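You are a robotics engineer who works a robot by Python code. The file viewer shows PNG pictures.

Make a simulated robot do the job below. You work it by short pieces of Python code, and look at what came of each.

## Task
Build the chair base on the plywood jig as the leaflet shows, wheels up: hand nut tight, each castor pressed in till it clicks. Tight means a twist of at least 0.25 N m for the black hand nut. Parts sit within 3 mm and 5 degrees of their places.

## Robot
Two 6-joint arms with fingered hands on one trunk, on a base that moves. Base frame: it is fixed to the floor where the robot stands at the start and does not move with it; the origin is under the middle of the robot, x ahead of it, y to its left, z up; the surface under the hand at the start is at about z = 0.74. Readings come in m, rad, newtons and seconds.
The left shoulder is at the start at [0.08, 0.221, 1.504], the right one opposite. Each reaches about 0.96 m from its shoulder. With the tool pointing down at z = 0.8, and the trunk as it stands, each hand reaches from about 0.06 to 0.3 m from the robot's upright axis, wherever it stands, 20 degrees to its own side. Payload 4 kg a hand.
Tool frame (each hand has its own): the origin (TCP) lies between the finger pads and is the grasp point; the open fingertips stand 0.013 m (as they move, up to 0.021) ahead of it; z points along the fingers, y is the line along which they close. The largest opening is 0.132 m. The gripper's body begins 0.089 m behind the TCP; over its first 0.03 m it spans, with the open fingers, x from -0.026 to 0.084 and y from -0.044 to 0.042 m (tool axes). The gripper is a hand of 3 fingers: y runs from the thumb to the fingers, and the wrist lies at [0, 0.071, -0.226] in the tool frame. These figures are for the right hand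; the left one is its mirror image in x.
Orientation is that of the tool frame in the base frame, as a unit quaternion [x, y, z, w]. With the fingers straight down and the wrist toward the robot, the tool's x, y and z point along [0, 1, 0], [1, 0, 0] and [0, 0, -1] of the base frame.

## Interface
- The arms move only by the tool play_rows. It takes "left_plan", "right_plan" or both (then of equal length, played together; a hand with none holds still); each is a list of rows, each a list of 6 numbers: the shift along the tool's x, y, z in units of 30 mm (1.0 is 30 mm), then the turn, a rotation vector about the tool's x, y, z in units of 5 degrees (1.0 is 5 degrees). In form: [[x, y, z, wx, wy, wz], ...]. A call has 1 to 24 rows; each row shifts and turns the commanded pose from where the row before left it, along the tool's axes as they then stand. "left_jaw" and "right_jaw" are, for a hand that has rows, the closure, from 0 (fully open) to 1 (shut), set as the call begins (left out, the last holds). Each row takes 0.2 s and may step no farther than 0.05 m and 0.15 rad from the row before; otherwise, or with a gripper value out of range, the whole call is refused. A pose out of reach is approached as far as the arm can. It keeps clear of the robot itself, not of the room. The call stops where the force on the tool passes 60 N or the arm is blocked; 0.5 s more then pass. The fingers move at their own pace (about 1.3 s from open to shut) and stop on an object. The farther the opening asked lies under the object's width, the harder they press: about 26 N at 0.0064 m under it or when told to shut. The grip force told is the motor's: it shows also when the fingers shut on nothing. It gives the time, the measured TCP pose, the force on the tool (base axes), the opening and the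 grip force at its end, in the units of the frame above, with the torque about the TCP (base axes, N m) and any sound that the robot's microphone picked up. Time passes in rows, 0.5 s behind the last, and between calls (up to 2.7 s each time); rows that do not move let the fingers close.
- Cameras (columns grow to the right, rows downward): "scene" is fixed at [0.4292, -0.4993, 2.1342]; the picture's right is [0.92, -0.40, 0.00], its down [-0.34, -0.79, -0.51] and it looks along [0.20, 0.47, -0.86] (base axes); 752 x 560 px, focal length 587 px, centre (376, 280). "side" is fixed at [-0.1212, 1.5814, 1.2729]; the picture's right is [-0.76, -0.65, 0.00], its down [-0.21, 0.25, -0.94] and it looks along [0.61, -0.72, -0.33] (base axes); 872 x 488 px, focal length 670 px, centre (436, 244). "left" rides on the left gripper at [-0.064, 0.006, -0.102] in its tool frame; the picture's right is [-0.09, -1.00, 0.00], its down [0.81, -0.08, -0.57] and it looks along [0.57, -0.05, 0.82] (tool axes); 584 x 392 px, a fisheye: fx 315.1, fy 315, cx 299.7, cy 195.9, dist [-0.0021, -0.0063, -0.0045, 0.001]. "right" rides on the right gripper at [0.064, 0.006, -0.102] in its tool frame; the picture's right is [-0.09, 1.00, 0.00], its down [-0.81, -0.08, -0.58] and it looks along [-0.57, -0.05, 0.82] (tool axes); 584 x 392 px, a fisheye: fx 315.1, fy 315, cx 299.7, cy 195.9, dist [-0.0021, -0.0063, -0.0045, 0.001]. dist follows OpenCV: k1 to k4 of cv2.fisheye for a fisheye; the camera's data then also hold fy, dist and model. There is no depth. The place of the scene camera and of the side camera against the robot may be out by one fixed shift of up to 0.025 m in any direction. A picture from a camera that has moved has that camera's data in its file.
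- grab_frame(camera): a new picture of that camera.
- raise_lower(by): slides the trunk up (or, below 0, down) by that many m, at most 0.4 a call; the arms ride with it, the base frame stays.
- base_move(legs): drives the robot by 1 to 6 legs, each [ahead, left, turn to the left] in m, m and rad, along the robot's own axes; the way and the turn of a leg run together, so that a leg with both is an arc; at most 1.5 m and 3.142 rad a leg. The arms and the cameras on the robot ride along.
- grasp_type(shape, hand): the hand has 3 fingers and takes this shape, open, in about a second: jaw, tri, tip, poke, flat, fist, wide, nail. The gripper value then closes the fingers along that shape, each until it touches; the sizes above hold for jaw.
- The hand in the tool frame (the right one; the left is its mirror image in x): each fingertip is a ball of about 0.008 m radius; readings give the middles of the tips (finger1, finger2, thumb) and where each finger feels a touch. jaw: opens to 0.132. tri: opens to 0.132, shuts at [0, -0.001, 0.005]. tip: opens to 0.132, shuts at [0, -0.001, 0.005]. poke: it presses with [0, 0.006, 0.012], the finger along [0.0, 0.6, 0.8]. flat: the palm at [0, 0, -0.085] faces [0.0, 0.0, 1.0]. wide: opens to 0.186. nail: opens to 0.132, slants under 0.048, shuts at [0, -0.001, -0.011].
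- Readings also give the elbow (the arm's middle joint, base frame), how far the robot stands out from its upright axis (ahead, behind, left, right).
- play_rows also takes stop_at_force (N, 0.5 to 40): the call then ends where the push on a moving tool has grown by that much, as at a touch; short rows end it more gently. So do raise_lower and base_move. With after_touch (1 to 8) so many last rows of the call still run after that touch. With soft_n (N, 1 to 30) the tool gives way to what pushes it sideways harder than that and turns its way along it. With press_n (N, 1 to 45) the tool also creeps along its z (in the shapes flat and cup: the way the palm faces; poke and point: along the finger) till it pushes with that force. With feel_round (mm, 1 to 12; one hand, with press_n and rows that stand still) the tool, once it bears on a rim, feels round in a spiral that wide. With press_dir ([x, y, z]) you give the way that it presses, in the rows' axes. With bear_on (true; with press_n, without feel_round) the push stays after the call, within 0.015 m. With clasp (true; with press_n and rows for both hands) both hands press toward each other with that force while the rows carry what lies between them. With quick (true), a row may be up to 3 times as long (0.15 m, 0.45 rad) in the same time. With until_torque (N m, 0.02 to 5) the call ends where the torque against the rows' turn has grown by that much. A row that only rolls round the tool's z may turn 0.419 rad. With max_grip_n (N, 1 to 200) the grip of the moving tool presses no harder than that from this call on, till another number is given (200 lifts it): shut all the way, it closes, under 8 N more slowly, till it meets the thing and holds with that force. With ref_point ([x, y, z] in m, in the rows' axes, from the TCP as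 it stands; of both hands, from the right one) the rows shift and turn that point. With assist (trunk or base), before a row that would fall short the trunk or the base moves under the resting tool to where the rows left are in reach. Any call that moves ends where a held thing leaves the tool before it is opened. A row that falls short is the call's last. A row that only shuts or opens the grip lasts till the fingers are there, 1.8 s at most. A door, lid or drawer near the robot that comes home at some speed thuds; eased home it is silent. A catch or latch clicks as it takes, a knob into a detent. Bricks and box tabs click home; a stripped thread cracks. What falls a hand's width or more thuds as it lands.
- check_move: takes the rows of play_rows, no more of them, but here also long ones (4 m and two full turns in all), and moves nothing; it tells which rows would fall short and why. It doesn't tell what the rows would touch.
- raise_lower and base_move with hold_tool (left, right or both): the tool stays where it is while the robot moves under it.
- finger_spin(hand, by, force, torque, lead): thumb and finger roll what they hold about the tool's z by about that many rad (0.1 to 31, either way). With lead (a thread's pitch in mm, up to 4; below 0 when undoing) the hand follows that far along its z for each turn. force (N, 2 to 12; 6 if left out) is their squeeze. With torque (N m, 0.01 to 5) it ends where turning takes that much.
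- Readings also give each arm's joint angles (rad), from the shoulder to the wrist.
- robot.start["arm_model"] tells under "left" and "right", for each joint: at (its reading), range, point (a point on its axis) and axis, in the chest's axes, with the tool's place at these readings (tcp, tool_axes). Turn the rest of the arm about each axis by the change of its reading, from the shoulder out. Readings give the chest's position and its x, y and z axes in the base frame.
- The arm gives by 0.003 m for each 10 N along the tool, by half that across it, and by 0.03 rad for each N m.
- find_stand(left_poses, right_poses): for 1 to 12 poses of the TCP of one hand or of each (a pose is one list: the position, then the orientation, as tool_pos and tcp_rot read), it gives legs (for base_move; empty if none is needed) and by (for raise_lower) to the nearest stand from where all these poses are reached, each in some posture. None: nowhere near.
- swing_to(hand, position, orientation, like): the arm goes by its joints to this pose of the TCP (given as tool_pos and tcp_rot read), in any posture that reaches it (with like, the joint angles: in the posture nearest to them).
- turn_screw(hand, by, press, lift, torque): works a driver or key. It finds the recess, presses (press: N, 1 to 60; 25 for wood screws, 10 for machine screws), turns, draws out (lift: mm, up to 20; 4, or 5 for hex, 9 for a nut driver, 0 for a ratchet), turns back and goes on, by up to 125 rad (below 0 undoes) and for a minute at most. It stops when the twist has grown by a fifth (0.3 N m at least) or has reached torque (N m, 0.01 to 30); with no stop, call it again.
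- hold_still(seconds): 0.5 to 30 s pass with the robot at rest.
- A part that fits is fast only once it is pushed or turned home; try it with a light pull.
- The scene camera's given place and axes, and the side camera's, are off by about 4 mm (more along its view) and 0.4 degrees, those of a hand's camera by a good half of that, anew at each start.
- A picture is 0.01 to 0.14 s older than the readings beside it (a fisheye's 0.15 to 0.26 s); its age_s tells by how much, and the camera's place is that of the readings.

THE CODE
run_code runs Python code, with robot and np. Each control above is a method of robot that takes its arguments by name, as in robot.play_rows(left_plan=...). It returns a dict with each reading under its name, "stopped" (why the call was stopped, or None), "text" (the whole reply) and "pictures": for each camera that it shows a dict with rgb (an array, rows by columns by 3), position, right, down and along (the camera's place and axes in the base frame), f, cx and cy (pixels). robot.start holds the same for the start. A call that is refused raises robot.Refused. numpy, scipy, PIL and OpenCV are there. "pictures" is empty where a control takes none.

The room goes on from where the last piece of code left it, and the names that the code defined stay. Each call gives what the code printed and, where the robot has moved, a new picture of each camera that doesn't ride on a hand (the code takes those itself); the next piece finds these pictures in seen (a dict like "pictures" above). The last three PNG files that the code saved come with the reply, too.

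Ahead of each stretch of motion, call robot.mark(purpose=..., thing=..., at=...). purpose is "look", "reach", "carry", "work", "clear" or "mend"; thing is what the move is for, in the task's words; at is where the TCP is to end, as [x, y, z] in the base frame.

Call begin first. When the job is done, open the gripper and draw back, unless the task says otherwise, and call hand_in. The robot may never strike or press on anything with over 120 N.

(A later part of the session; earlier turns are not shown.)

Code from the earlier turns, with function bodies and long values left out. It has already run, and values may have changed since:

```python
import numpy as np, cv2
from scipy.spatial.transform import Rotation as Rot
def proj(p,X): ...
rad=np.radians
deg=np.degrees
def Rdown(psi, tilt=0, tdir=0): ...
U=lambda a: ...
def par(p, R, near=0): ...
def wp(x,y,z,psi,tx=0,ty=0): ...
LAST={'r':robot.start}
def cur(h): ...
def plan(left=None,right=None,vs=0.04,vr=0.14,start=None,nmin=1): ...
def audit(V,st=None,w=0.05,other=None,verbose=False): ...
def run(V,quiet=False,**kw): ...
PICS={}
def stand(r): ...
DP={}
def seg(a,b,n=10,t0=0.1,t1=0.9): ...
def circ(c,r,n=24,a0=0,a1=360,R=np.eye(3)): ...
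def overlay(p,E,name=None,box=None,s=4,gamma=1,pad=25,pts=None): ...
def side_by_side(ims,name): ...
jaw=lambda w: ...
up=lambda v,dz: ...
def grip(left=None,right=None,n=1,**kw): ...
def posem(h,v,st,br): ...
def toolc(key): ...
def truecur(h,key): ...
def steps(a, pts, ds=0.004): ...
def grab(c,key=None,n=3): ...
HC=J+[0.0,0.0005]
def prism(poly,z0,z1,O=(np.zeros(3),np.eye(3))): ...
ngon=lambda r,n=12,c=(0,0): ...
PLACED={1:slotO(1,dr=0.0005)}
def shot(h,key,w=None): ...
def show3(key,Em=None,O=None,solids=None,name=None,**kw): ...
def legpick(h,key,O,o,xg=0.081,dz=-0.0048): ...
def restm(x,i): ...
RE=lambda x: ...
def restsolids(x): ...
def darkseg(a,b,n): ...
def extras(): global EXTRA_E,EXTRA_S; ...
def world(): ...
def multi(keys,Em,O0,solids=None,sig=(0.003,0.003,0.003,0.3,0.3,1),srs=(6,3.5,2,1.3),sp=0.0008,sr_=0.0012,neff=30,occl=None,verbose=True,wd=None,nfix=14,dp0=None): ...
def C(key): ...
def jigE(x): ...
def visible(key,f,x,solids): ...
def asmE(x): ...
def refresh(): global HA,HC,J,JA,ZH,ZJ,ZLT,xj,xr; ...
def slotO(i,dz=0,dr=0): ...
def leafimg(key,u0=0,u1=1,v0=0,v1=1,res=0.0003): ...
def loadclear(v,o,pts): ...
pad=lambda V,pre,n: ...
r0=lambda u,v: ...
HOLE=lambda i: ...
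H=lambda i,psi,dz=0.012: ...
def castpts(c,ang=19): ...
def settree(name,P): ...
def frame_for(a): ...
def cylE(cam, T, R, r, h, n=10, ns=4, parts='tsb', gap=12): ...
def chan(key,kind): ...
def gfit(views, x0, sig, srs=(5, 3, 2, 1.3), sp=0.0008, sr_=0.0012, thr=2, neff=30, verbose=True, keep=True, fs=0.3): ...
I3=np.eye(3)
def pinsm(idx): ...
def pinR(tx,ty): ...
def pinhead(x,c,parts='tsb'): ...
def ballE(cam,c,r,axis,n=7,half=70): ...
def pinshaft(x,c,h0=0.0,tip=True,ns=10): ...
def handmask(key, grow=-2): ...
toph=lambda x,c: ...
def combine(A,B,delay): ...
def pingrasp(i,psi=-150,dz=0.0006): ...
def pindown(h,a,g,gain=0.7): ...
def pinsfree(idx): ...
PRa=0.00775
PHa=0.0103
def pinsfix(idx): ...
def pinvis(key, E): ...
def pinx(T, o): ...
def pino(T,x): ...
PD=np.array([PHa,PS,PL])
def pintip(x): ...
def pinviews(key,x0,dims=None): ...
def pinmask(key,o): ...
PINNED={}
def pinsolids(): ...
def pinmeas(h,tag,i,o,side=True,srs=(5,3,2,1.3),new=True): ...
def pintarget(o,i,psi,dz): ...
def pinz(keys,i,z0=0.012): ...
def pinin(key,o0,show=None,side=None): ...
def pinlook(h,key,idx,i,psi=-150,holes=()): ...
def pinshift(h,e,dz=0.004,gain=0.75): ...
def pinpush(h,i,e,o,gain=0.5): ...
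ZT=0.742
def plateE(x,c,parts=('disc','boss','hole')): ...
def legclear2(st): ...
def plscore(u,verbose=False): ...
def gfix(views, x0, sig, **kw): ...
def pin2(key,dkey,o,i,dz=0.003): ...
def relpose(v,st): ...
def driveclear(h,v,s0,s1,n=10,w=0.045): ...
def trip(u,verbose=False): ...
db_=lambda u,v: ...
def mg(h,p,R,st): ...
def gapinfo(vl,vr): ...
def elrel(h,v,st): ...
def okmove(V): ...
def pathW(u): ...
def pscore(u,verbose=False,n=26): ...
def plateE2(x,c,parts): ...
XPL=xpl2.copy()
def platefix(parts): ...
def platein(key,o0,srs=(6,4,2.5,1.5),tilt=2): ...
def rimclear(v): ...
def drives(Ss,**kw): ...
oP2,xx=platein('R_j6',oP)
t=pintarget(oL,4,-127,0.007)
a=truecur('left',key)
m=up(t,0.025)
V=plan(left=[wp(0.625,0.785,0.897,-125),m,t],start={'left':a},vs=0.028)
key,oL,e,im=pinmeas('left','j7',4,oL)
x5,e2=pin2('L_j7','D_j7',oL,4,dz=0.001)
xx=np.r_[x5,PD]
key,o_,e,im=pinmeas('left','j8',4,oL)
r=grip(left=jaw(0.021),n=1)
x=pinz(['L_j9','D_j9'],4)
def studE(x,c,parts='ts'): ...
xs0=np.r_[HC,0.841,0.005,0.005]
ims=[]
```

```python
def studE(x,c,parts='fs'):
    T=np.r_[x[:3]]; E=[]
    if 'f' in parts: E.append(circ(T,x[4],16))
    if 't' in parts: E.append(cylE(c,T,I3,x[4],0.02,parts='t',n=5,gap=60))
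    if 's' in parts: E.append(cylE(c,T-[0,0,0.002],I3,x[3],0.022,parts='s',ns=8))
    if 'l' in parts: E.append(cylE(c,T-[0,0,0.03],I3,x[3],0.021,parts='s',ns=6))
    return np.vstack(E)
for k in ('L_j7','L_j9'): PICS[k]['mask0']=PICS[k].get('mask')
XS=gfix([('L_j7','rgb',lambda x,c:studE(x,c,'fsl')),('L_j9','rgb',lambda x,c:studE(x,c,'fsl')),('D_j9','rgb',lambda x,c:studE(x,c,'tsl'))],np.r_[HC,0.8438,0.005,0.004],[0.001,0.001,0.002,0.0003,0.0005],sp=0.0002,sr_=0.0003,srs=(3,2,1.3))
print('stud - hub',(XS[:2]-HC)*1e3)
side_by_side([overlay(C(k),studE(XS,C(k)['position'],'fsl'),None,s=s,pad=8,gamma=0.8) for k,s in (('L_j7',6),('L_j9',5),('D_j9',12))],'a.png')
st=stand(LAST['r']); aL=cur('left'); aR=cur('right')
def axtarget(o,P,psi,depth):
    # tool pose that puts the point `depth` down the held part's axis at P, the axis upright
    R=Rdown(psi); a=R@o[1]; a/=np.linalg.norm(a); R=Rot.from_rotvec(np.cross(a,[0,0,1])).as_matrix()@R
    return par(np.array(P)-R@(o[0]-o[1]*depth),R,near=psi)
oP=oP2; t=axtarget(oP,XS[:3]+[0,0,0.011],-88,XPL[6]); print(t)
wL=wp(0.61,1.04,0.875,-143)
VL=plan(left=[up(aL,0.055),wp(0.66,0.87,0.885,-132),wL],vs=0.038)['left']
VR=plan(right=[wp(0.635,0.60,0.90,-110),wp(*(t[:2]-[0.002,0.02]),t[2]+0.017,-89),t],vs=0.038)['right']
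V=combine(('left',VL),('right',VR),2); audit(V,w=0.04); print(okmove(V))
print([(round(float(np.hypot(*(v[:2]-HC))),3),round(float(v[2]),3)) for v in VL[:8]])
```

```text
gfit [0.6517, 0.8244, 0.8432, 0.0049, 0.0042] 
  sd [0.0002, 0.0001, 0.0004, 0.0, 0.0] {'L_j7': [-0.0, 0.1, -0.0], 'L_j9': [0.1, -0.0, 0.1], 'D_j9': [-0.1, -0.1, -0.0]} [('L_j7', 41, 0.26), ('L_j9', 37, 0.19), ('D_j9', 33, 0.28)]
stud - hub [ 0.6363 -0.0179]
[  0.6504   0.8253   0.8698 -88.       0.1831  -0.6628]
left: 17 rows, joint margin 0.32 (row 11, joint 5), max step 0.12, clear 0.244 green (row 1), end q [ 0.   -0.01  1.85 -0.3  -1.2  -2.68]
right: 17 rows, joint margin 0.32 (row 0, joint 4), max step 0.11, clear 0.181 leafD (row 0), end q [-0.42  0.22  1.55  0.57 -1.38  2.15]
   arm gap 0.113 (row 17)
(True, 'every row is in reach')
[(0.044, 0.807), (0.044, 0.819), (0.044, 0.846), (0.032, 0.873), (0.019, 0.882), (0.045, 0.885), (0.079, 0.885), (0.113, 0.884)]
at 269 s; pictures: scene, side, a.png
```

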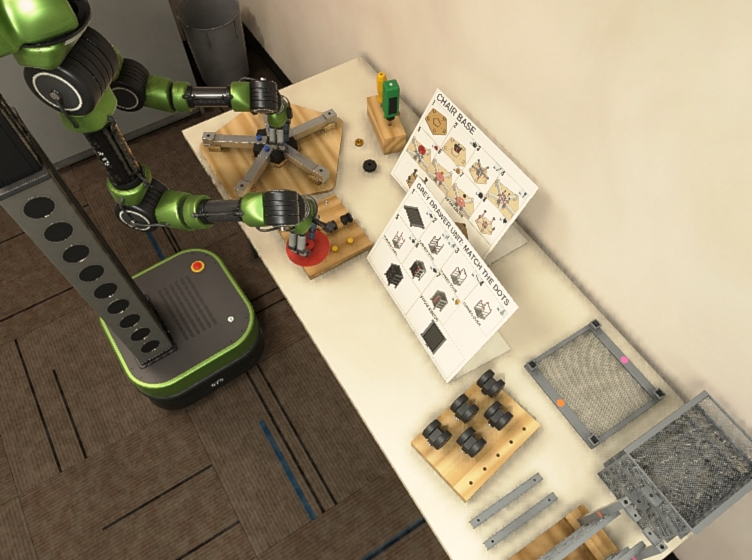

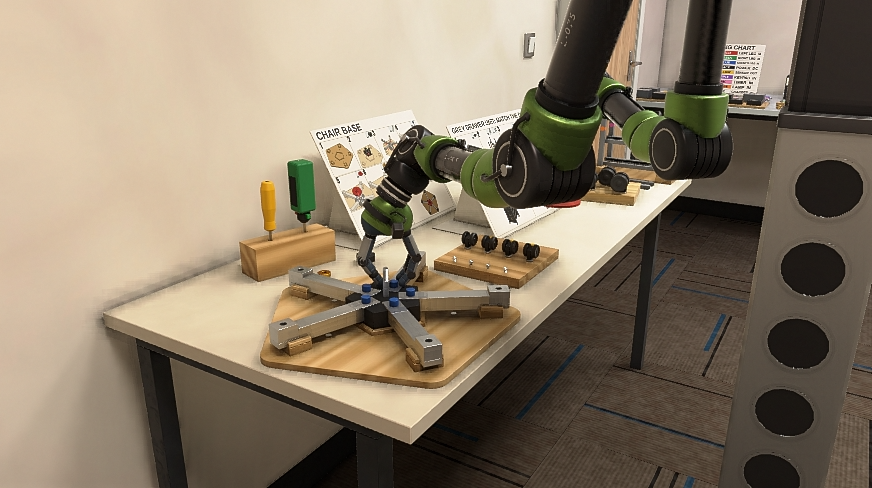

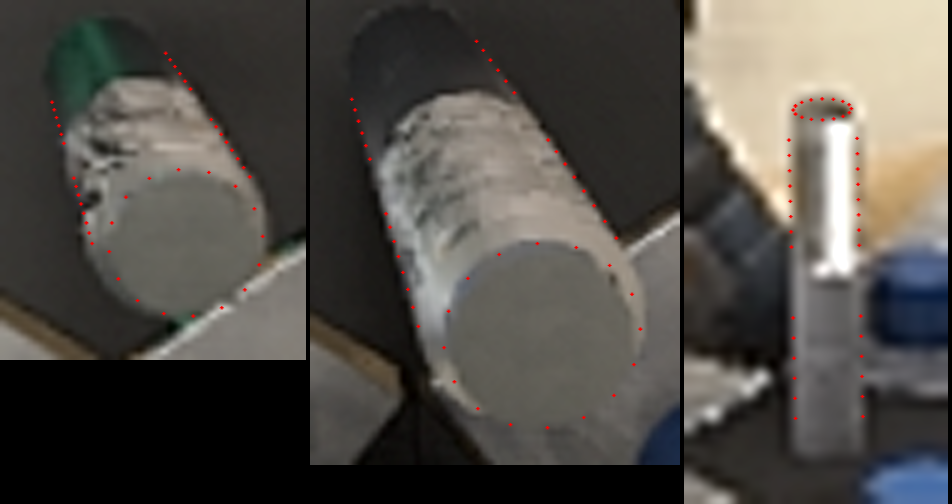

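```python
robot.mark(purpose='carry',thing='red plate',at=[float(HC[0]),float(HC[1]),0.82])
r=run(V,left_jaw=jaw(0.034))
def platesolids(xx,g=0.002):
    O=(xx[:3],pinR(*xx[8:10])); return [prism(ngon(xx[3]+g,20),-g/2,xx[4]+g/2,O),prism(ngon(xx[5]+g,12),0,xx[6]+g/2,O)]
def platemeas(tag,o,watch=('left','side')):
    k='R_'+tag; shot('right',k); o,xx=platein(k,o); keys=[k]
    for c in watch:
        kk=('L_' if c=='left' else 'D_')+tag; keys.append(kk); shot(c,kk) if c=='left' else grab(c,kk,n=6)
    hand=[prism(ngon(0.06,10,xx[:2]),xx[2],xx[2]+0.25)]
    for kk in keys: multi([kk],None,(np.zeros(3),I3),srs=(6,3.5,2,1.3),sp=0.0015,occl={kk:pinsolids()+platesolids(xx,0.004)+(hand if kk!=k else [])},verbose=False)
    x5=pinx(toolc(k),o); X=lambda y:np.r_[y[:3],XPL[3:8],y[3:5]]; y0=np.r_[x5[:3]-pinR(*x5[3:5])[:,2]*XPL[6],x5[3:5]]
    print('hand camera: hole - stud',((y0[:3]-XS[:3])*1e3).round(1),'lean',y0[3:].round(1),{kk:(DP[kk][:3]*1e3).round(1).tolist() for kk in keys})
    vw=[(k,'red',lambda y,c:plateE2(X(y),c,('disc',))),(k,'rgb',lambda y,c:plateE2(X(y),c,('top','hole')))]+[(kk,'red',lambda y,c:plateE2(X(y),c,('disc',))) for kk in keys[1:]]
    y=gfix(vw,y0,[0.002,0.002,0.002,1,1],srs=(4,2.5,1.5),sp=0.0003,sr_=0.0004)
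    e=y[:3]-XS[:3]; print('all cameras: hole - stud',(e*1e3).round(1),'lean',y[3:].round(1))
    ims=[overlay(C(kk),np.vstack([plateE2(X(y),C(kk)['position'],('disc','top')),studE(XS,C(kk)['position'],'fsl')]),None,s={'R':2,'L':4,'D':6}[kk[0]],pad=12,gamma=0.8) for kk in keys]
    side_by_side(ims,'a.png'); return o,e,y
oP,e,y=platemeas('k0',oP)
show3('R_k0',name='b.png',box=(0,0,584,392),s=2,gamma=0.7)
```

```text
left [   0.6105    1.0438    0.8741 -143.2326    0.0509   -0.41  ] F [0.0, 0.7, 0.3] T [-0.02, -0.01, -0.04] w 0.0336 g 0.1
right [  0.6499   0.8243   0.8694 -88.1667   0.1292  -0.9146] F [0.4, -0.5, -2.5] T [0.01, 0.01, -0.02] w 0.0294 g 17.9
  stand [0.1519 0.6919 0.1999 1.4302] t 273.4 ["left joints allow a turn about the tool's z of: [0.175, -1.396]", "right joints allow a turn about the tool's z of: [0.698, -1.047]", 'right_touch: [[0.0117, 0.016, 0.005], [-0.0086, 0.0148, 0.005], [0.0008, -0.0158, 0.0024]]']
gfit [0.0019, 0.0012, -0.0005, 0.2394, 2.0796] 
  sd [0.0, 0.0001, 0.0001, 0.1096, 0.1618] {'R_k0': [-0.0, 0.0, -0.0]} [('R_k0', 51, 0.13), ('R_k0', 34, 0.29)]
R_k0 boss top in hand [ 1.9  1.2 -0.5] lean [0.2 2.1]
hand camera: hole - stud [ 0.6 -1.5  9.9] lean [ 0.2 -1.1] {'R_k0': [-0.2, 0.1, -0.8], 'L_k0': [0.2, -0.2, 0.5], 'D_k0': [-0.1, 0.1, -0.4]}
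gfit [0.6519, 0.8231, 0.8519, 0.0417, -0.607] 
  sd [0.0002, 0.0003, 0.0002, 0.0989, 0.1131] {'R_k0': [-0.4, 0.4, -1.1], 'L_k0': [-0.1, -0.5, 0.8], 'D_k0': [0.5, 0.2, 0.4]} [('R_k0', 51, 0.15), ('R_k0', 26, 0.32), ('L_k0', 25, 0.2), ('D_k0', 53, 0.21)]
all cameras: hole - stud [ 0.2 -1.2  8.7] lean [ 0.  -0.6]
at 273 s; pictures: scene, side, a.png, b.png
```

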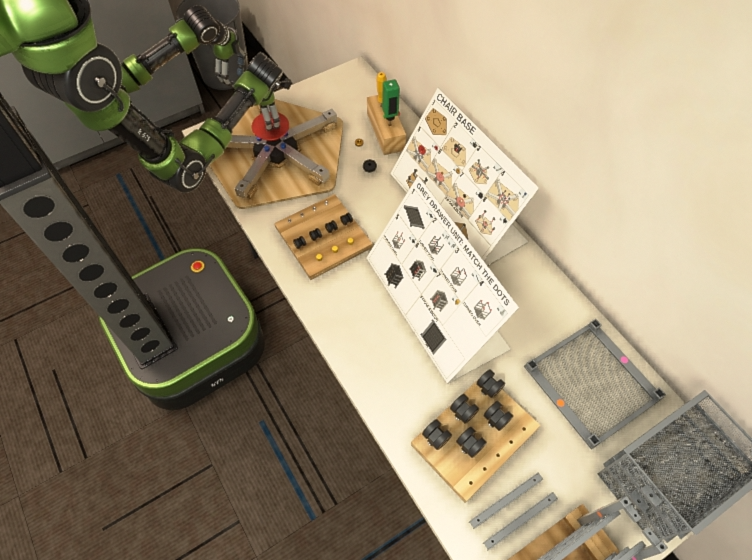

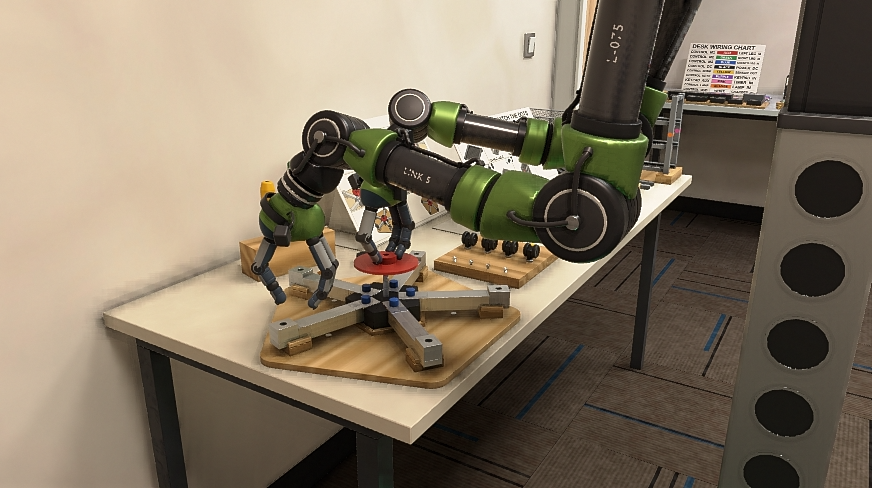

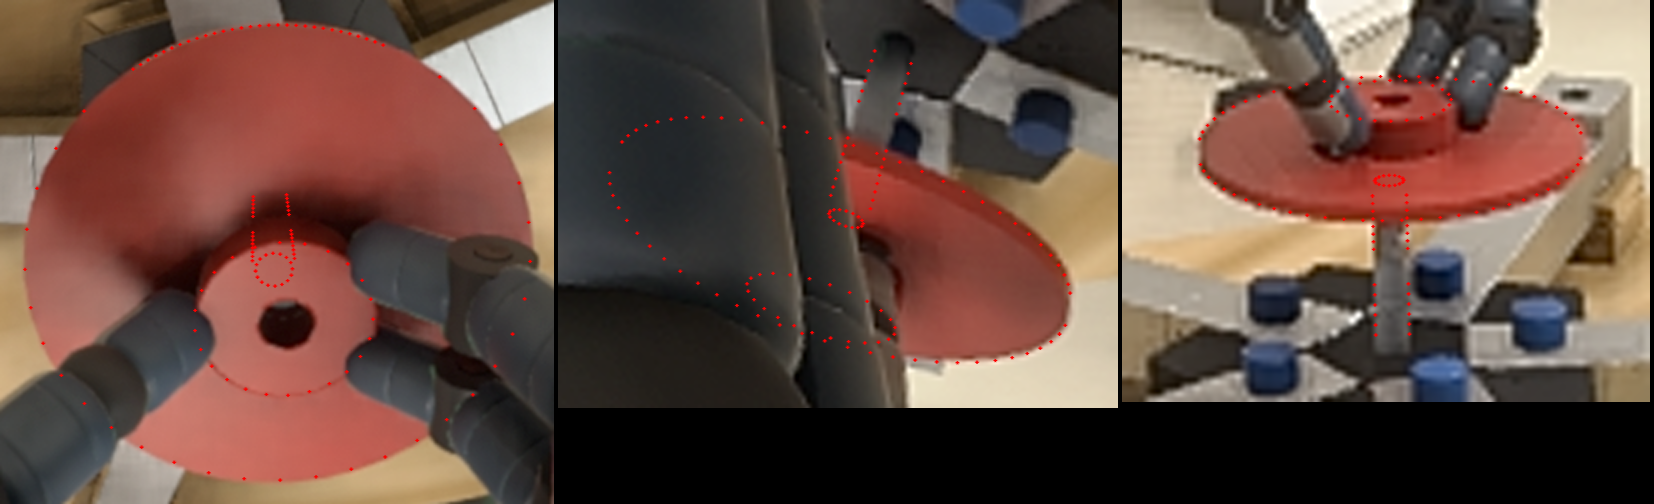

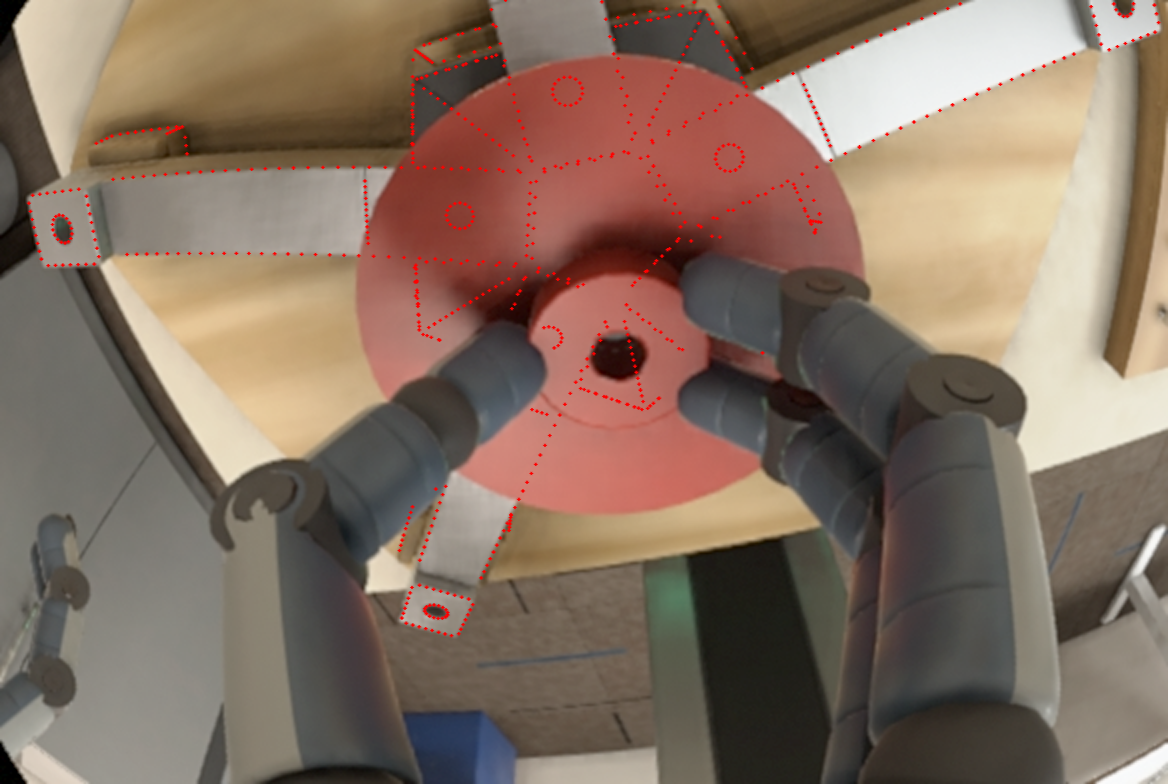

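```python
def platefree(tag,y,keys):
    X=lambda y:np.r_[y[:3],y[5:10],y[3:5]]; k=keys[0]
    vw=[(k,'red',lambda y,c:plateE2(X(y),c,('disc',))),(k,'rgb',lambda y,c:plateE2(X(y),c,('top','hole','foot')))]+[(kk,'red',lambda y,c:plateE2(X(y),c,('disc',))) for kk in keys[1:]]+[(keys[-1],'rgb',lambda y,c:np.vstack([cylE(c,X(y)[:3]+[0,0,y[8]],I3,y[7],y[8]-y[6],parts='nb',n=6,gap=80)]))]
    return gfix(vw,np.r_[y[:5],XPL[3:8]],[0.002,0.002,0.002,1,1,0.001,0.0007,0.0006,0.001,0.0004],srs=(3,2,1.3),sp=0.0002,sr_=0.0003)
y2=platefree('k0',y,['R_k0','L_k0','D_k0']); print((y2[:3]-XS[:3])*1e3)
```

```text
gfit [0.6516, 0.8228, 0.8504, 0.5281, -1.1615, 0.0555, 0.0048, 0.0174, 0.0169, 0.0055] 
  sd [0.0002, 0.0002, 0.0002, 0.1127, 0.1152, 0.0001, 0.0002, 0.0001, 0.0002, 0.0] {'R_k0': [-0.1, -0.1, 0.0], 'L_k0': [0.0, -0.1, 0.1], 'D_k0': [0.1, 0.2, -0.2]} [('R_k0', 51, 0.18), ('R_k0', 34, 0.34), ('L_k0', 25, 0.15), ('D_k0', 53, 0.14), ('D_k0', 12, 0.11)]
[-0.1279 -1.604   7.2775]
at 273 s; pictures: none, as the robot has not moved
```

```python
XPL[3:8]=y2[5:10]
e=y2[:3]-XS[:3]
r=pinshift('right',e,dz=0.0025,gain=0.75)
oP,e,y=platemeas('k1',oP)
```

```text
gfit [0.0014, 0.0013, 0.0009, 0.6455, 2.3661] 
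  sd [0.0, 0.0, 0.0001, 0.1127, 0.1586] {'R_k1': [0.0, 0.0, 0.0]} [('R_k1', 51, 0.17), ('R_k1', 35, 0.43)]
R_k1 boss top in hand [1.4 1.3 0.9] lean [0.6 2.4]
hand camera: hole - stud [ 0.3 -1.2  4. ] lean [ 0.7 -1.4] {'R_k1': [-0.7, -1.6, 0.1], 'L_k1': [0.0, -0.6, 0.4], 'D_k1': [-0.1, 0.1, -0.4]}
gfit [0.6519, 0.8233, 0.8471, 0.4743, -1.166] 
  sd [0.0002, 0.0003, 0.0002, 0.0931, 0.1074] {'R_k1': [-0.1, 0.1, -0.1], 'L_k1': [0.0, 0.1, -0.3], 'D_k1': [0.1, -0.2, 0.5]} [('R_k1', 51, 0.21), ('R_k1', 27, 0.29), ('L_k1', 25, 0.13), ('D_k1', 55, 0.12)]
all cameras: hole - stud [ 0.2 -1.1  4. ] lean [ 0.5 -1.2]
at 274 s; pictures: scene, side, a.png
```

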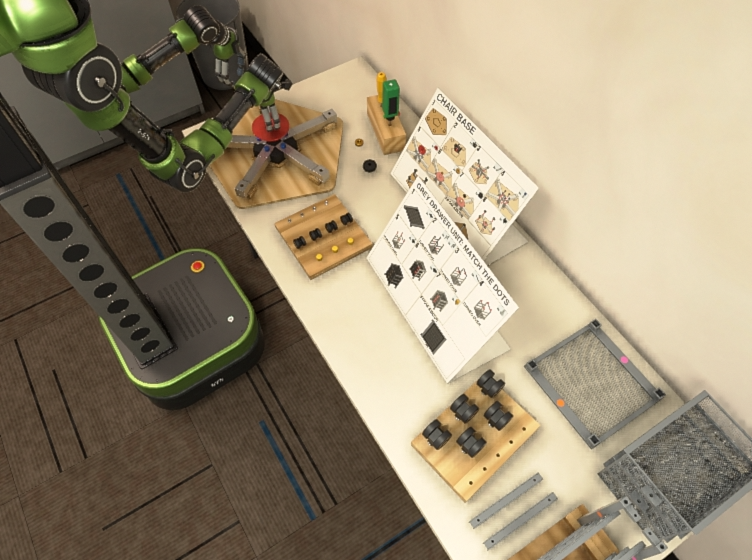

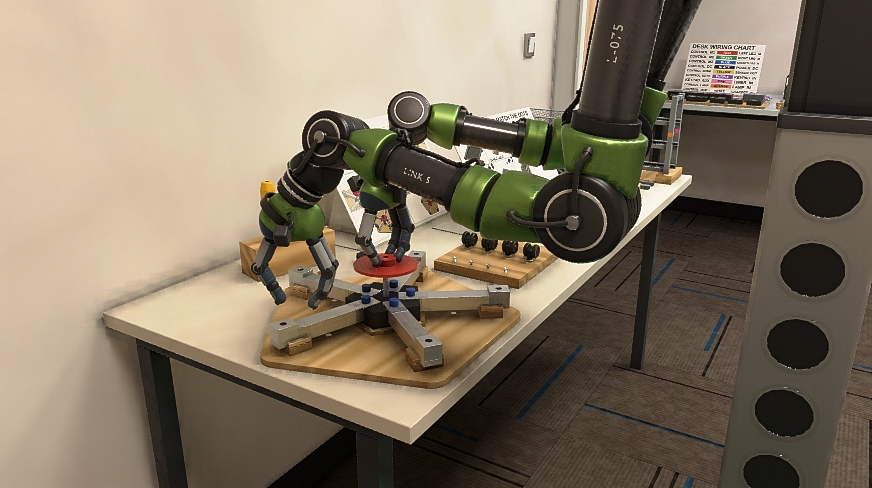

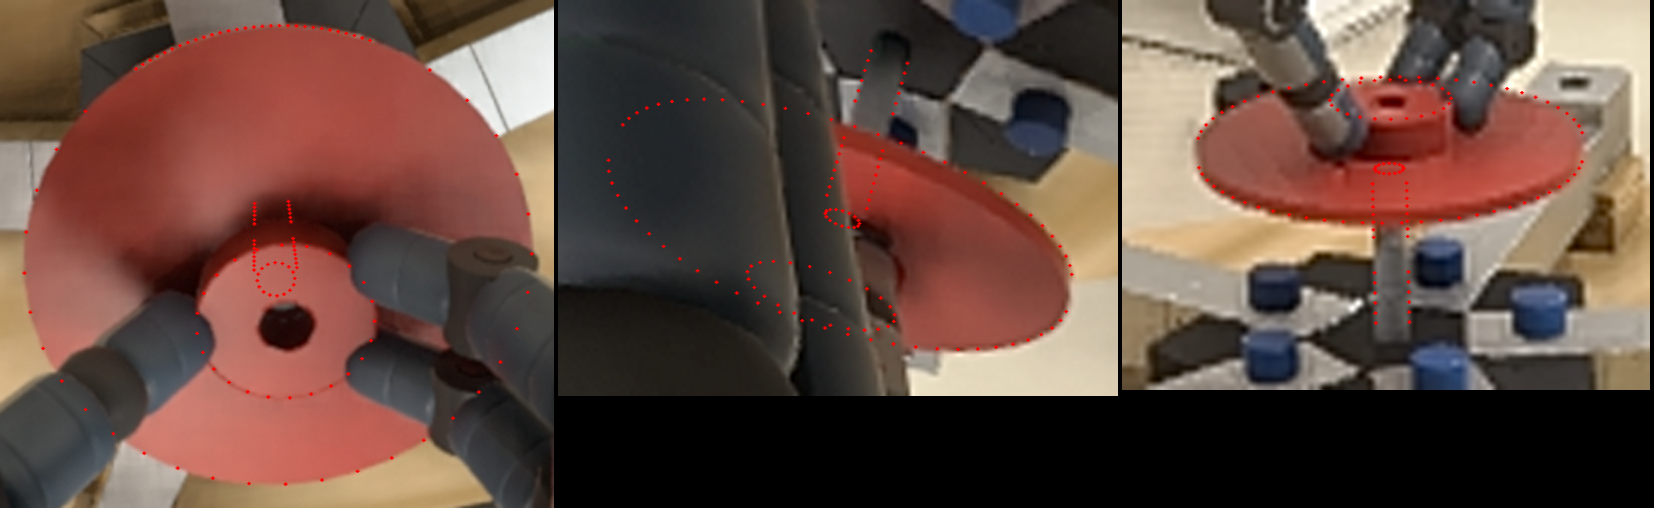

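```python
a=cur('right'); d=-0.9*e[:2]
P=[a+np.r_[d,-0.001,0,0,0],a+np.r_[d,-0.05,0,0,0]]
r=run({'right':steps(a,P,0.005)},stop_at_force=4)
oP,e,y=platemeas('k2',oP)
print('plate bottom over leg top',(y[2]-ZLT)*1e3)
```

```text
STOPPED: stopped in row 11 (right hand): the force on the tool changed by as much as was asked; the commanded pose now lies on the row's line, as far along as the tool got
right [  0.651    0.8271   0.8209 -88.1667   0.1292  -0.9146] F [-0.4, -1.3, 1.0] T [-0.01, 0.0, 0.0] w 0.0295 g 17.6
  stand [0.1522 0.6917 0.1999 1.4301] t 277.1 ["right joints allow a turn about the tool's z of: [0.698, -1.571]", "stopped in row 11 (right hand): the force on the tool changed by as much as was asked; the commanded pose now lies on the row's line, as far along as the tool got", 'right_touch: [[0.0112, 0.0162, 0.0042], [-0.0082, 0.0149, 0.0039], [0.0013, -0.0161, 0.0027]]']
gfit [0.0014, 0.0009, 0.0005, 0.229, 1.054] 
  sd [0.0, 0.0001, 0.0001, 0.1069, 0.168] {'R_k2': [-0.0, -0.0, -0.0]} [('R_k2', 50, 0.14), ('R_k2', 32, 0.77)]
R_k2 boss top in hand [1.4 0.9 0.5] lean [0.2 1.1]
hand camera: hole - stud [  0.5   0.6 -40.9] lean [ 0.2 -0.1] {'R_k2': [-0.3, -0.3, -1.4], 'L_k2': [-1.3, -0.5, 0.4], 'D_k2': [-0.2, 0.1, -0.4]}
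gfit [0.652, 0.8251, 0.8021, 0.0112, 0.2725] 
  sd [0.0002, 0.0002, 0.0002, 0.0904, 0.1215] {'R_k2': [-0.2, 0.1, -0.3], 'L_k2': [0.1, -0.2, 0.1], 'D_k2': [0.1, 0.0, 0.2]} [('R_k2', 50, 0.19), ('R_k2', 25, 0.73), ('L_k2', 27, 0.14), ('D_k2', 48, 0.13)]
all cameras: hole - stud [  0.3   0.7 -41. ] lean [0.  0.3]
plate bottom over leg top 11.231909141470542
at 277 s; pictures: scene, side, a.png
```

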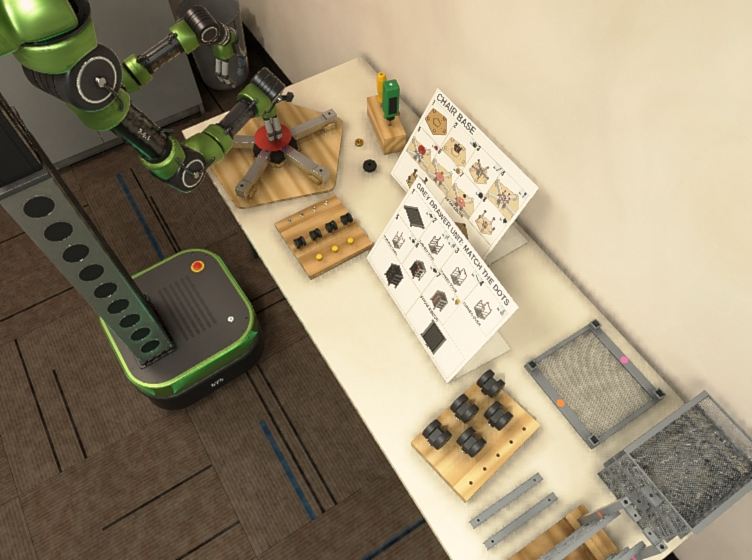

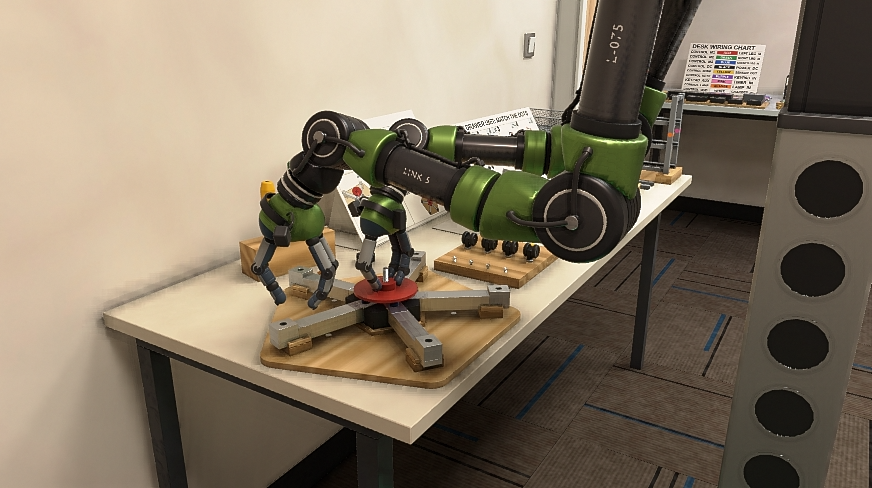

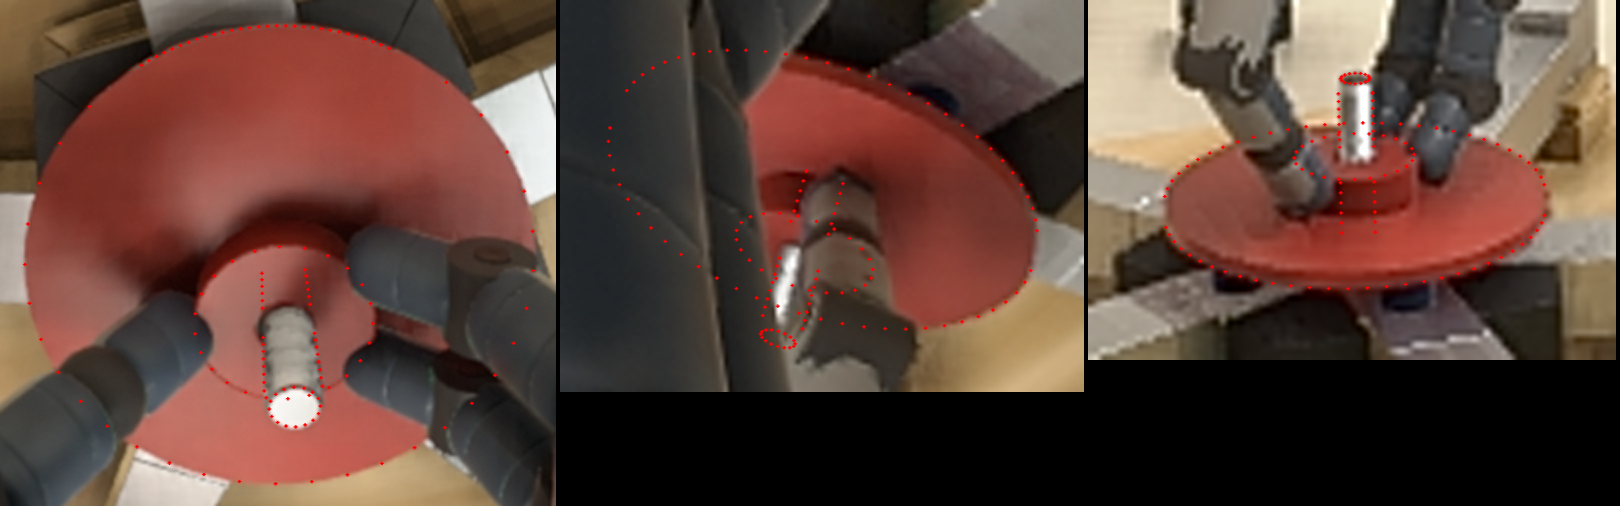

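```python
PLATE=np.r_[y[:3],XPL[3:8],0,0]; ZB=y[2]+XPL[6]
def ringE(x,c,parts='oh'):
    # x: x,y,z bottom, radius, height, hole radius, [lean x, lean y]
    R=pinR(*x[6:8]) if len(x)>6 else I3; T=np.r_[x[:3]]+R[:,2]*x[4]; E=[]
    if 'o' in parts: E.append(cylE(c,T,R,x[3],x[4],n=12,ns=2))
    if 'n' in parts: E.append(cylE(c,T,R,x[3],x[4],n=8,parts='n'))
    if 'h' in parts: E.append(circ(T,x[5],10,R=R))
    return np.vstack(E)
def octE(x,c,parts='tbh'):
    # x: x,y,z bottom, corner radius, height, hole radius, yaw, [lean x, lean y]
    R=(pinR(*x[7:9]) if len(x)>7 else I3); B=np.r_[x[:3]]; P=[R@np.r_[x[3]*U(x[6]+45*i),0] for i in range(9)]; h=R[:,2]*x[4]; E=[]; cc=np.array(c)-B
    for i in range(8):
        nrm=R@np.r_[U(x[6]+45*i+22.5),0]; front=octE.front[i] if octE.front is not None else (cc-(P[i]+P[i+1])/2)@nrm>0
        if (not front and 't' in parts) or (front and 'n' in parts): E.append(seg(B+h+P[i],B+h+P[i+1],4,0.2,0.8))
        if front and 'b' in parts: E.append(seg(B+P[i],B+P[i+1],4,0.2,0.8))
    if 'h' in parts: E.append(circ(B+h,x[5],10,R=R))
    return np.vstack(E)
octE.front=None
def octview(x0,c0,parts):
    R=(pinR(*x0[7:9]) if len(x0)>7 else I3); fr=[(np.array(c0)-x0[:3]-R@np.r_[x0[3]*0.924*U(x0[6]+45*i+22.5),0])@(R@np.r_[U(x0[6]+45*i+22.5),0])>0 for i in range(8)]
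    def f(x,c):
        octE.front=fr
        try: return octE(x,c,parts)
        finally: octE.front=None
    return f
xw0=np.r_[0.903,0.757,ZT,0.014,0.008,0.0055]; xn0=np.r_[0.893,0.647,ZT,0.0225,0.018,0.005,0]
ims=[]
for k,s in (('L_j7',8),('L_d1',8),('R_d1',8),('S_h9',16),('D_i6',10)):
    ims.append(overlay(C(k),ringE(xw0,C(k)['position']),None,s=s,pad=6,gamma=0.8))
side_by_side(ims,'a.png'); ims=[]
for k,s in (('L_j7',6),('L_j6',6),('R_d1',6),('S_h9',12),('D_i6',10)):
    ims.append(overlay(C(k),octE(xn0,C(k)['position'],'tbnh'),None,s=s,pad=6,gamma=0.6))
side_by_side(ims,'b.png')
```

```text
at 277 s; pictures: a.png, b.png
```

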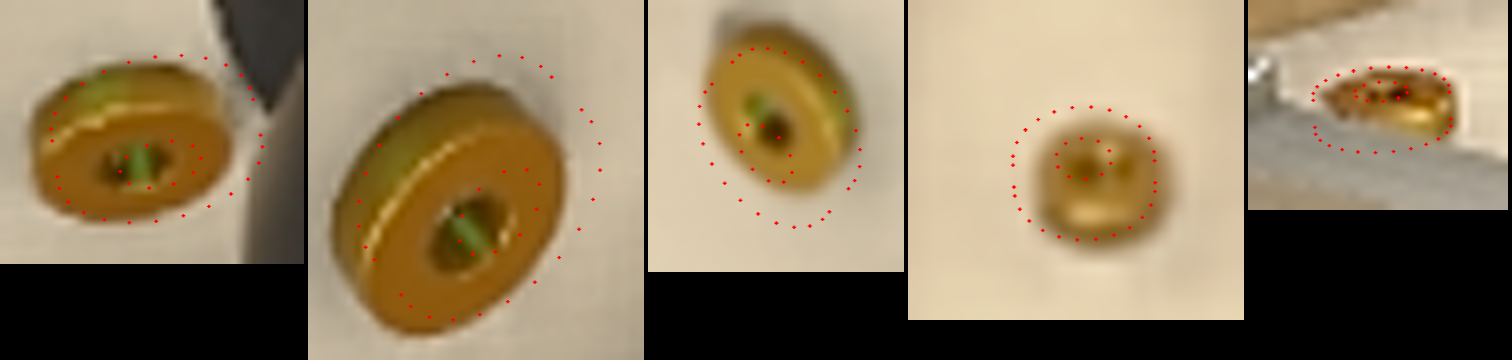

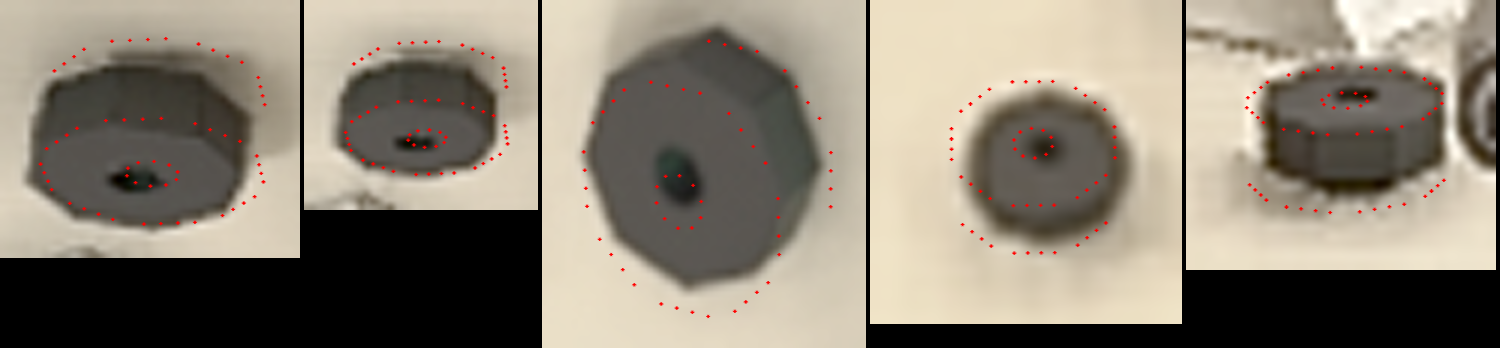

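```python
xw0[:2]=[0.903,0.7535]; xn0[:2]=[0.894,0.643]; xn0[2]=0.747; xn0[4]=0.0145
XW=gfix([(k,'blue',lambda x,c:ringE(x,c,'o')) for k in ('L_j7','L_j6','L_d1','L_d5','R_d1','S_h9')]+[(k,'rgb',lambda x,c:ringE(x,c,'hn')) for k in ('L_d1','L_d5')],xw0,[0.003,0.003,0.0008,0.001,0.002,0.0005],sp=0.0005,sr_=0.001,srs=(4,3,2,1.3))
best=None
for yaw in (0,15,30):
    xn0[6]=yaw; x=xn0
    for it in range(2):
        x=gfix([(k,'dark',octview(x,C(k)['position'],'tbh')) for k in ('L_j7','L_j6','R_d1','R_d5','D_i6','S_h9')],x,[0.003,0.003,0.002,0.001,0.002,0.0005,10],sp=0.0005,sr_=0.001,srs=(4,2.5,1.5),verbose=it==1)
XN=x
ims=[overlay(C(k),ringE(XW,C(k)['position'],'onh'),None,s=s,pad=6,gamma=0.8) for k,s in (('L_j7',8),('L_d1',8),('R_d1',8),('S_h9',16),('D_i6',10))]
side_by_side(ims,'a.png')
ims=[overlay(C(k),octE(XN,C(k)['position'],'tbnh'),None,s=s,pad=6,gamma=0.6) for k,s in (('L_j7',6),('L_j6',6),('R_d1',6),('S_h9',12),('D_i6',12))]
side_by_side(ims,'b.png')
```

```text
gfit [0.9036, 0.7531, 0.7417, 0.0131, 0.0072, 0.005] 
  sd [0.0004, 0.0003, 0.0004, 0.0001, 0.0001, 0.0001] {'L_j7': [0.1, -0.2, 0.1], 'L_j6': [-0.4, -0.2, -0.0], 'L_d1': [0.6, 0.3, -0.1], 'L_d5': [0.7, 0.0, -0.2], 'R_d1': [-0.6, 0.1, 0.5], 'S_h9': [-0.5, -0.1, -0.2]} [('L_j7', 27, 0.06), ('L_j6', 28, 0.37), ('L_d1', 28, 0.19), ('L_d5', 28, 0.22), ('R_d1', 26, 0.41), ('S_h9', 28, 0.66), ('L_d1', 18, 0.2), ('L_d5', 18, 0.3)]
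gfit [0.8946, 0.6429, 0.7457, 0.0216, 0.0143, 0.0048, 20.745] 
  sd [0.0003, 0.0003, 0.0004, 0.0001, 0.0002, 0.0001, 0.8168] {'L_j7': [0.4, 0.1, 0.0], 'L_j6': [0.0, -0.0, 0.2], 'R_d1': [-0.1, 0.2, 0.0], 'R_d5': [-0.0, -0.0, -0.1], 'D_i6': [0.1, 0.0, 0.2], 'S_h9': [-0.4, -0.3, -0.3]} [('L_j7', 42, 0.12), ('L_j6', 42, 0.13), ('R_d1', 42, 0.12), ('R_d5', 42, 0.13), ('D_i6', 42, 0.13), ('S_h9', 42, 0.26)]
gfit [0.8946, 0.6429, 0.7457, 0.0213, 0.0143, 0.0047, 22.9616] 
  sd [0.0003, 0.0003, 0.0004, 0.0001, 0.0002, 0.0001, 0.8209] {'L_j7': [0.4, 0.2, 0.0], 'L_j6': [0.1, -0.0, 0.2], 'R_d1': [-0.1, 0.2, 0.1], 'R_d5': [-0.0, -0.0, -0.1], 'D_i6': [0.1, 0.0, 0.2], 'S_h9': [-0.4, -0.3, -0.3]} [('L_j7', 42, 0.12), ('L_j6', 42, 0.1), ('R_d1', 42, 0.1), ('R_d5', 42, 0.1), ('D_i6', 42, 0.06), ('S_h9', 42, 0.27)]
gfit [0.8946, 0.6429, 0.7457, 0.0213, 0.0143, 0.0047, 22.9844] 
  sd [0.0003, 0.0003, 0.0004, 0.0001, 0.0002, 0.0001, 0.8223] {'L_j7': [0.4, 0.2, 0.0], 'L_j6': [0.1, -0.0, 0.2], 'R_d1': [-0.1, 0.2, 0.1], 'R_d5': [-0.0, -0.0, -0.1], 'D_i6': [0.1, 0.0, 0.2], 'S_h9': [-0.4, -0.3, -0.3]} [('L_j7', 42, 0.12), ('L_j6', 42, 0.1), ('R_d1', 42, 0.1), ('R_d5', 42, 0.1), ('D_i6', 42, 0.06), ('S_h9', 42, 0.25)]
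at 277 s; pictures: a.png, b.png
```

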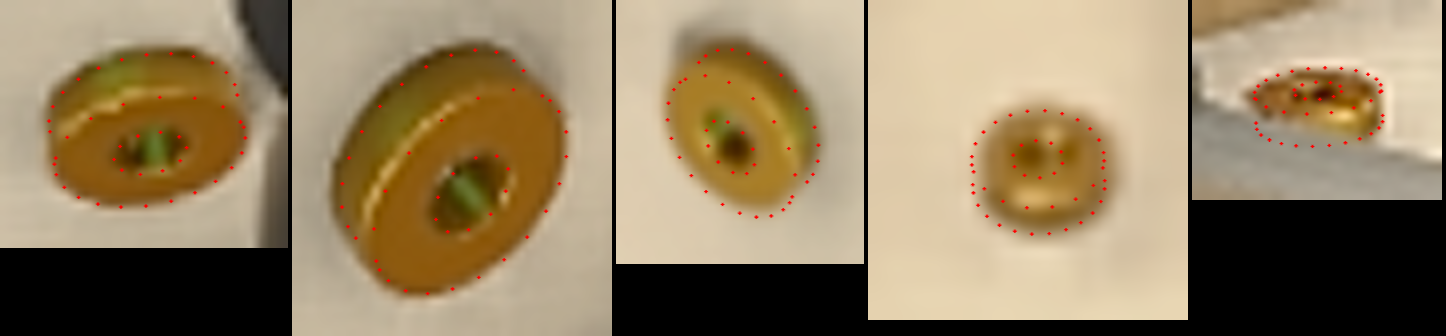

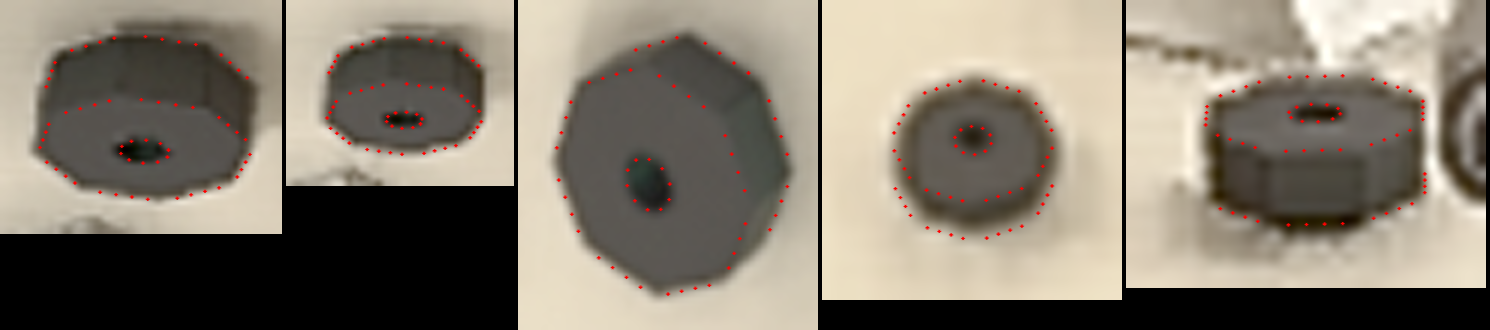

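```python
def unroll(key,a_half=70,res=0.0001):
    p=C(key); v=p['position']-XS[:3]; a0=deg(np.arctan2(v[1],v[0])); A=np.arange(-a_half,a_half,1.2); Z=np.arange(0.844,0.812,-res)
    X=np.stack([XS[0]+0.0049*np.cos(rad(a0+A))[None]+0*Z[:,None],XS[1]+0.0049*np.sin(rad(a0+A))[None]+0*Z[:,None],Z[:,None]+0*A[None]],-1)
    uv=proj(p,X).astype(np.float32)-0.5; im=cv2.remap(p['rgb'],uv[...,0],uv[...,1],cv2.INTER_CUBIC); return cv2.resize(im,None,fx=2,fy=2)
side_by_side([unroll(k) for k in ('R_k2','L_j9','L_j7','R_g2','L_k2')]+[overlay(C('R_k2'),None,None,box=(290,160,335,235),s=8)],'a.png')
WG=lambda psi,dz=0:wp(XW[0],XW[1],0.757+dz,psi); NG=lambda psi,dz=0:wp(XN[0],XN[1],0.757+dz,psi); HB=lambda psi,z=0.85:wp(*XS[:2],z,psi)
res=[]
for y_ in np.arange(0.5,0.70,0.03):
  for e_ in (0.19,0.21,0.23,0.25):
    x_=(0.553-e_-0.154*y_)/0.988
    for hd in (-0.2,-0.1,0,0.155,0.3):
      if legclear2(np.array([x_,y_,hd]))<0.025: continue
      for z in (1.35,1.39,1.43):
        s=np.array([x_,y_,hd,z]); m=[posem('left',WG(-140),s,-1),posem('left',HB(-140,0.88),s,-1),posem('right',NG(-134.5),s,-1),posem('right',HB(-80,0.88),s,-1)]; res.append((min(m),e_,s,np.round(m,2)))
res.sort(key=lambda t:-t[0])
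for t_ in res[:6]+[q for q in res if q[2][3]==1.43][:5]: print(round(t_[0],2),t_[1],t_[2].round(3),t_[3])
```

```text
0.44 0.19 [0.271 0.62  0.    1.39 ] [0.5  0.46 0.44 0.57]
0.39 0.23 [0.23 0.62 0.   1.35] [0.47 0.39 0.42 0.48]
0.39 0.23 [0.235 0.59  0.    1.35 ] [0.5  0.43 0.39 0.52]
0.39 0.19 [ 0.266  0.65  -0.1    1.39 ] [0.53 0.43 0.39 0.54]
0.39 0.21 [0.251 0.62  0.    1.35 ] [0.53 0.39 0.42 0.48]
0.39 0.21 [0.251 0.62  0.    1.39 ] [0.44 0.5  0.39 0.57]
0.33 0.19 [0.271 0.62  0.    1.43 ] [0.39 0.61 0.33 0.67]
0.33 0.19 [0.28  0.56  0.155 1.43 ] [0.33 0.6  0.34 0.66]
0.3 0.19 [0.275 0.59  0.    1.43 ] [0.43 0.58 0.3  0.71]
0.29 0.19 [0.275 0.59  0.155 1.43 ] [0.29 0.64 0.41 0.69]
0.28 0.21 [0.265 0.53  0.155 1.43 ] [0.28 0.5  0.3  0.66]
at 277 s; pictures: a.png
```

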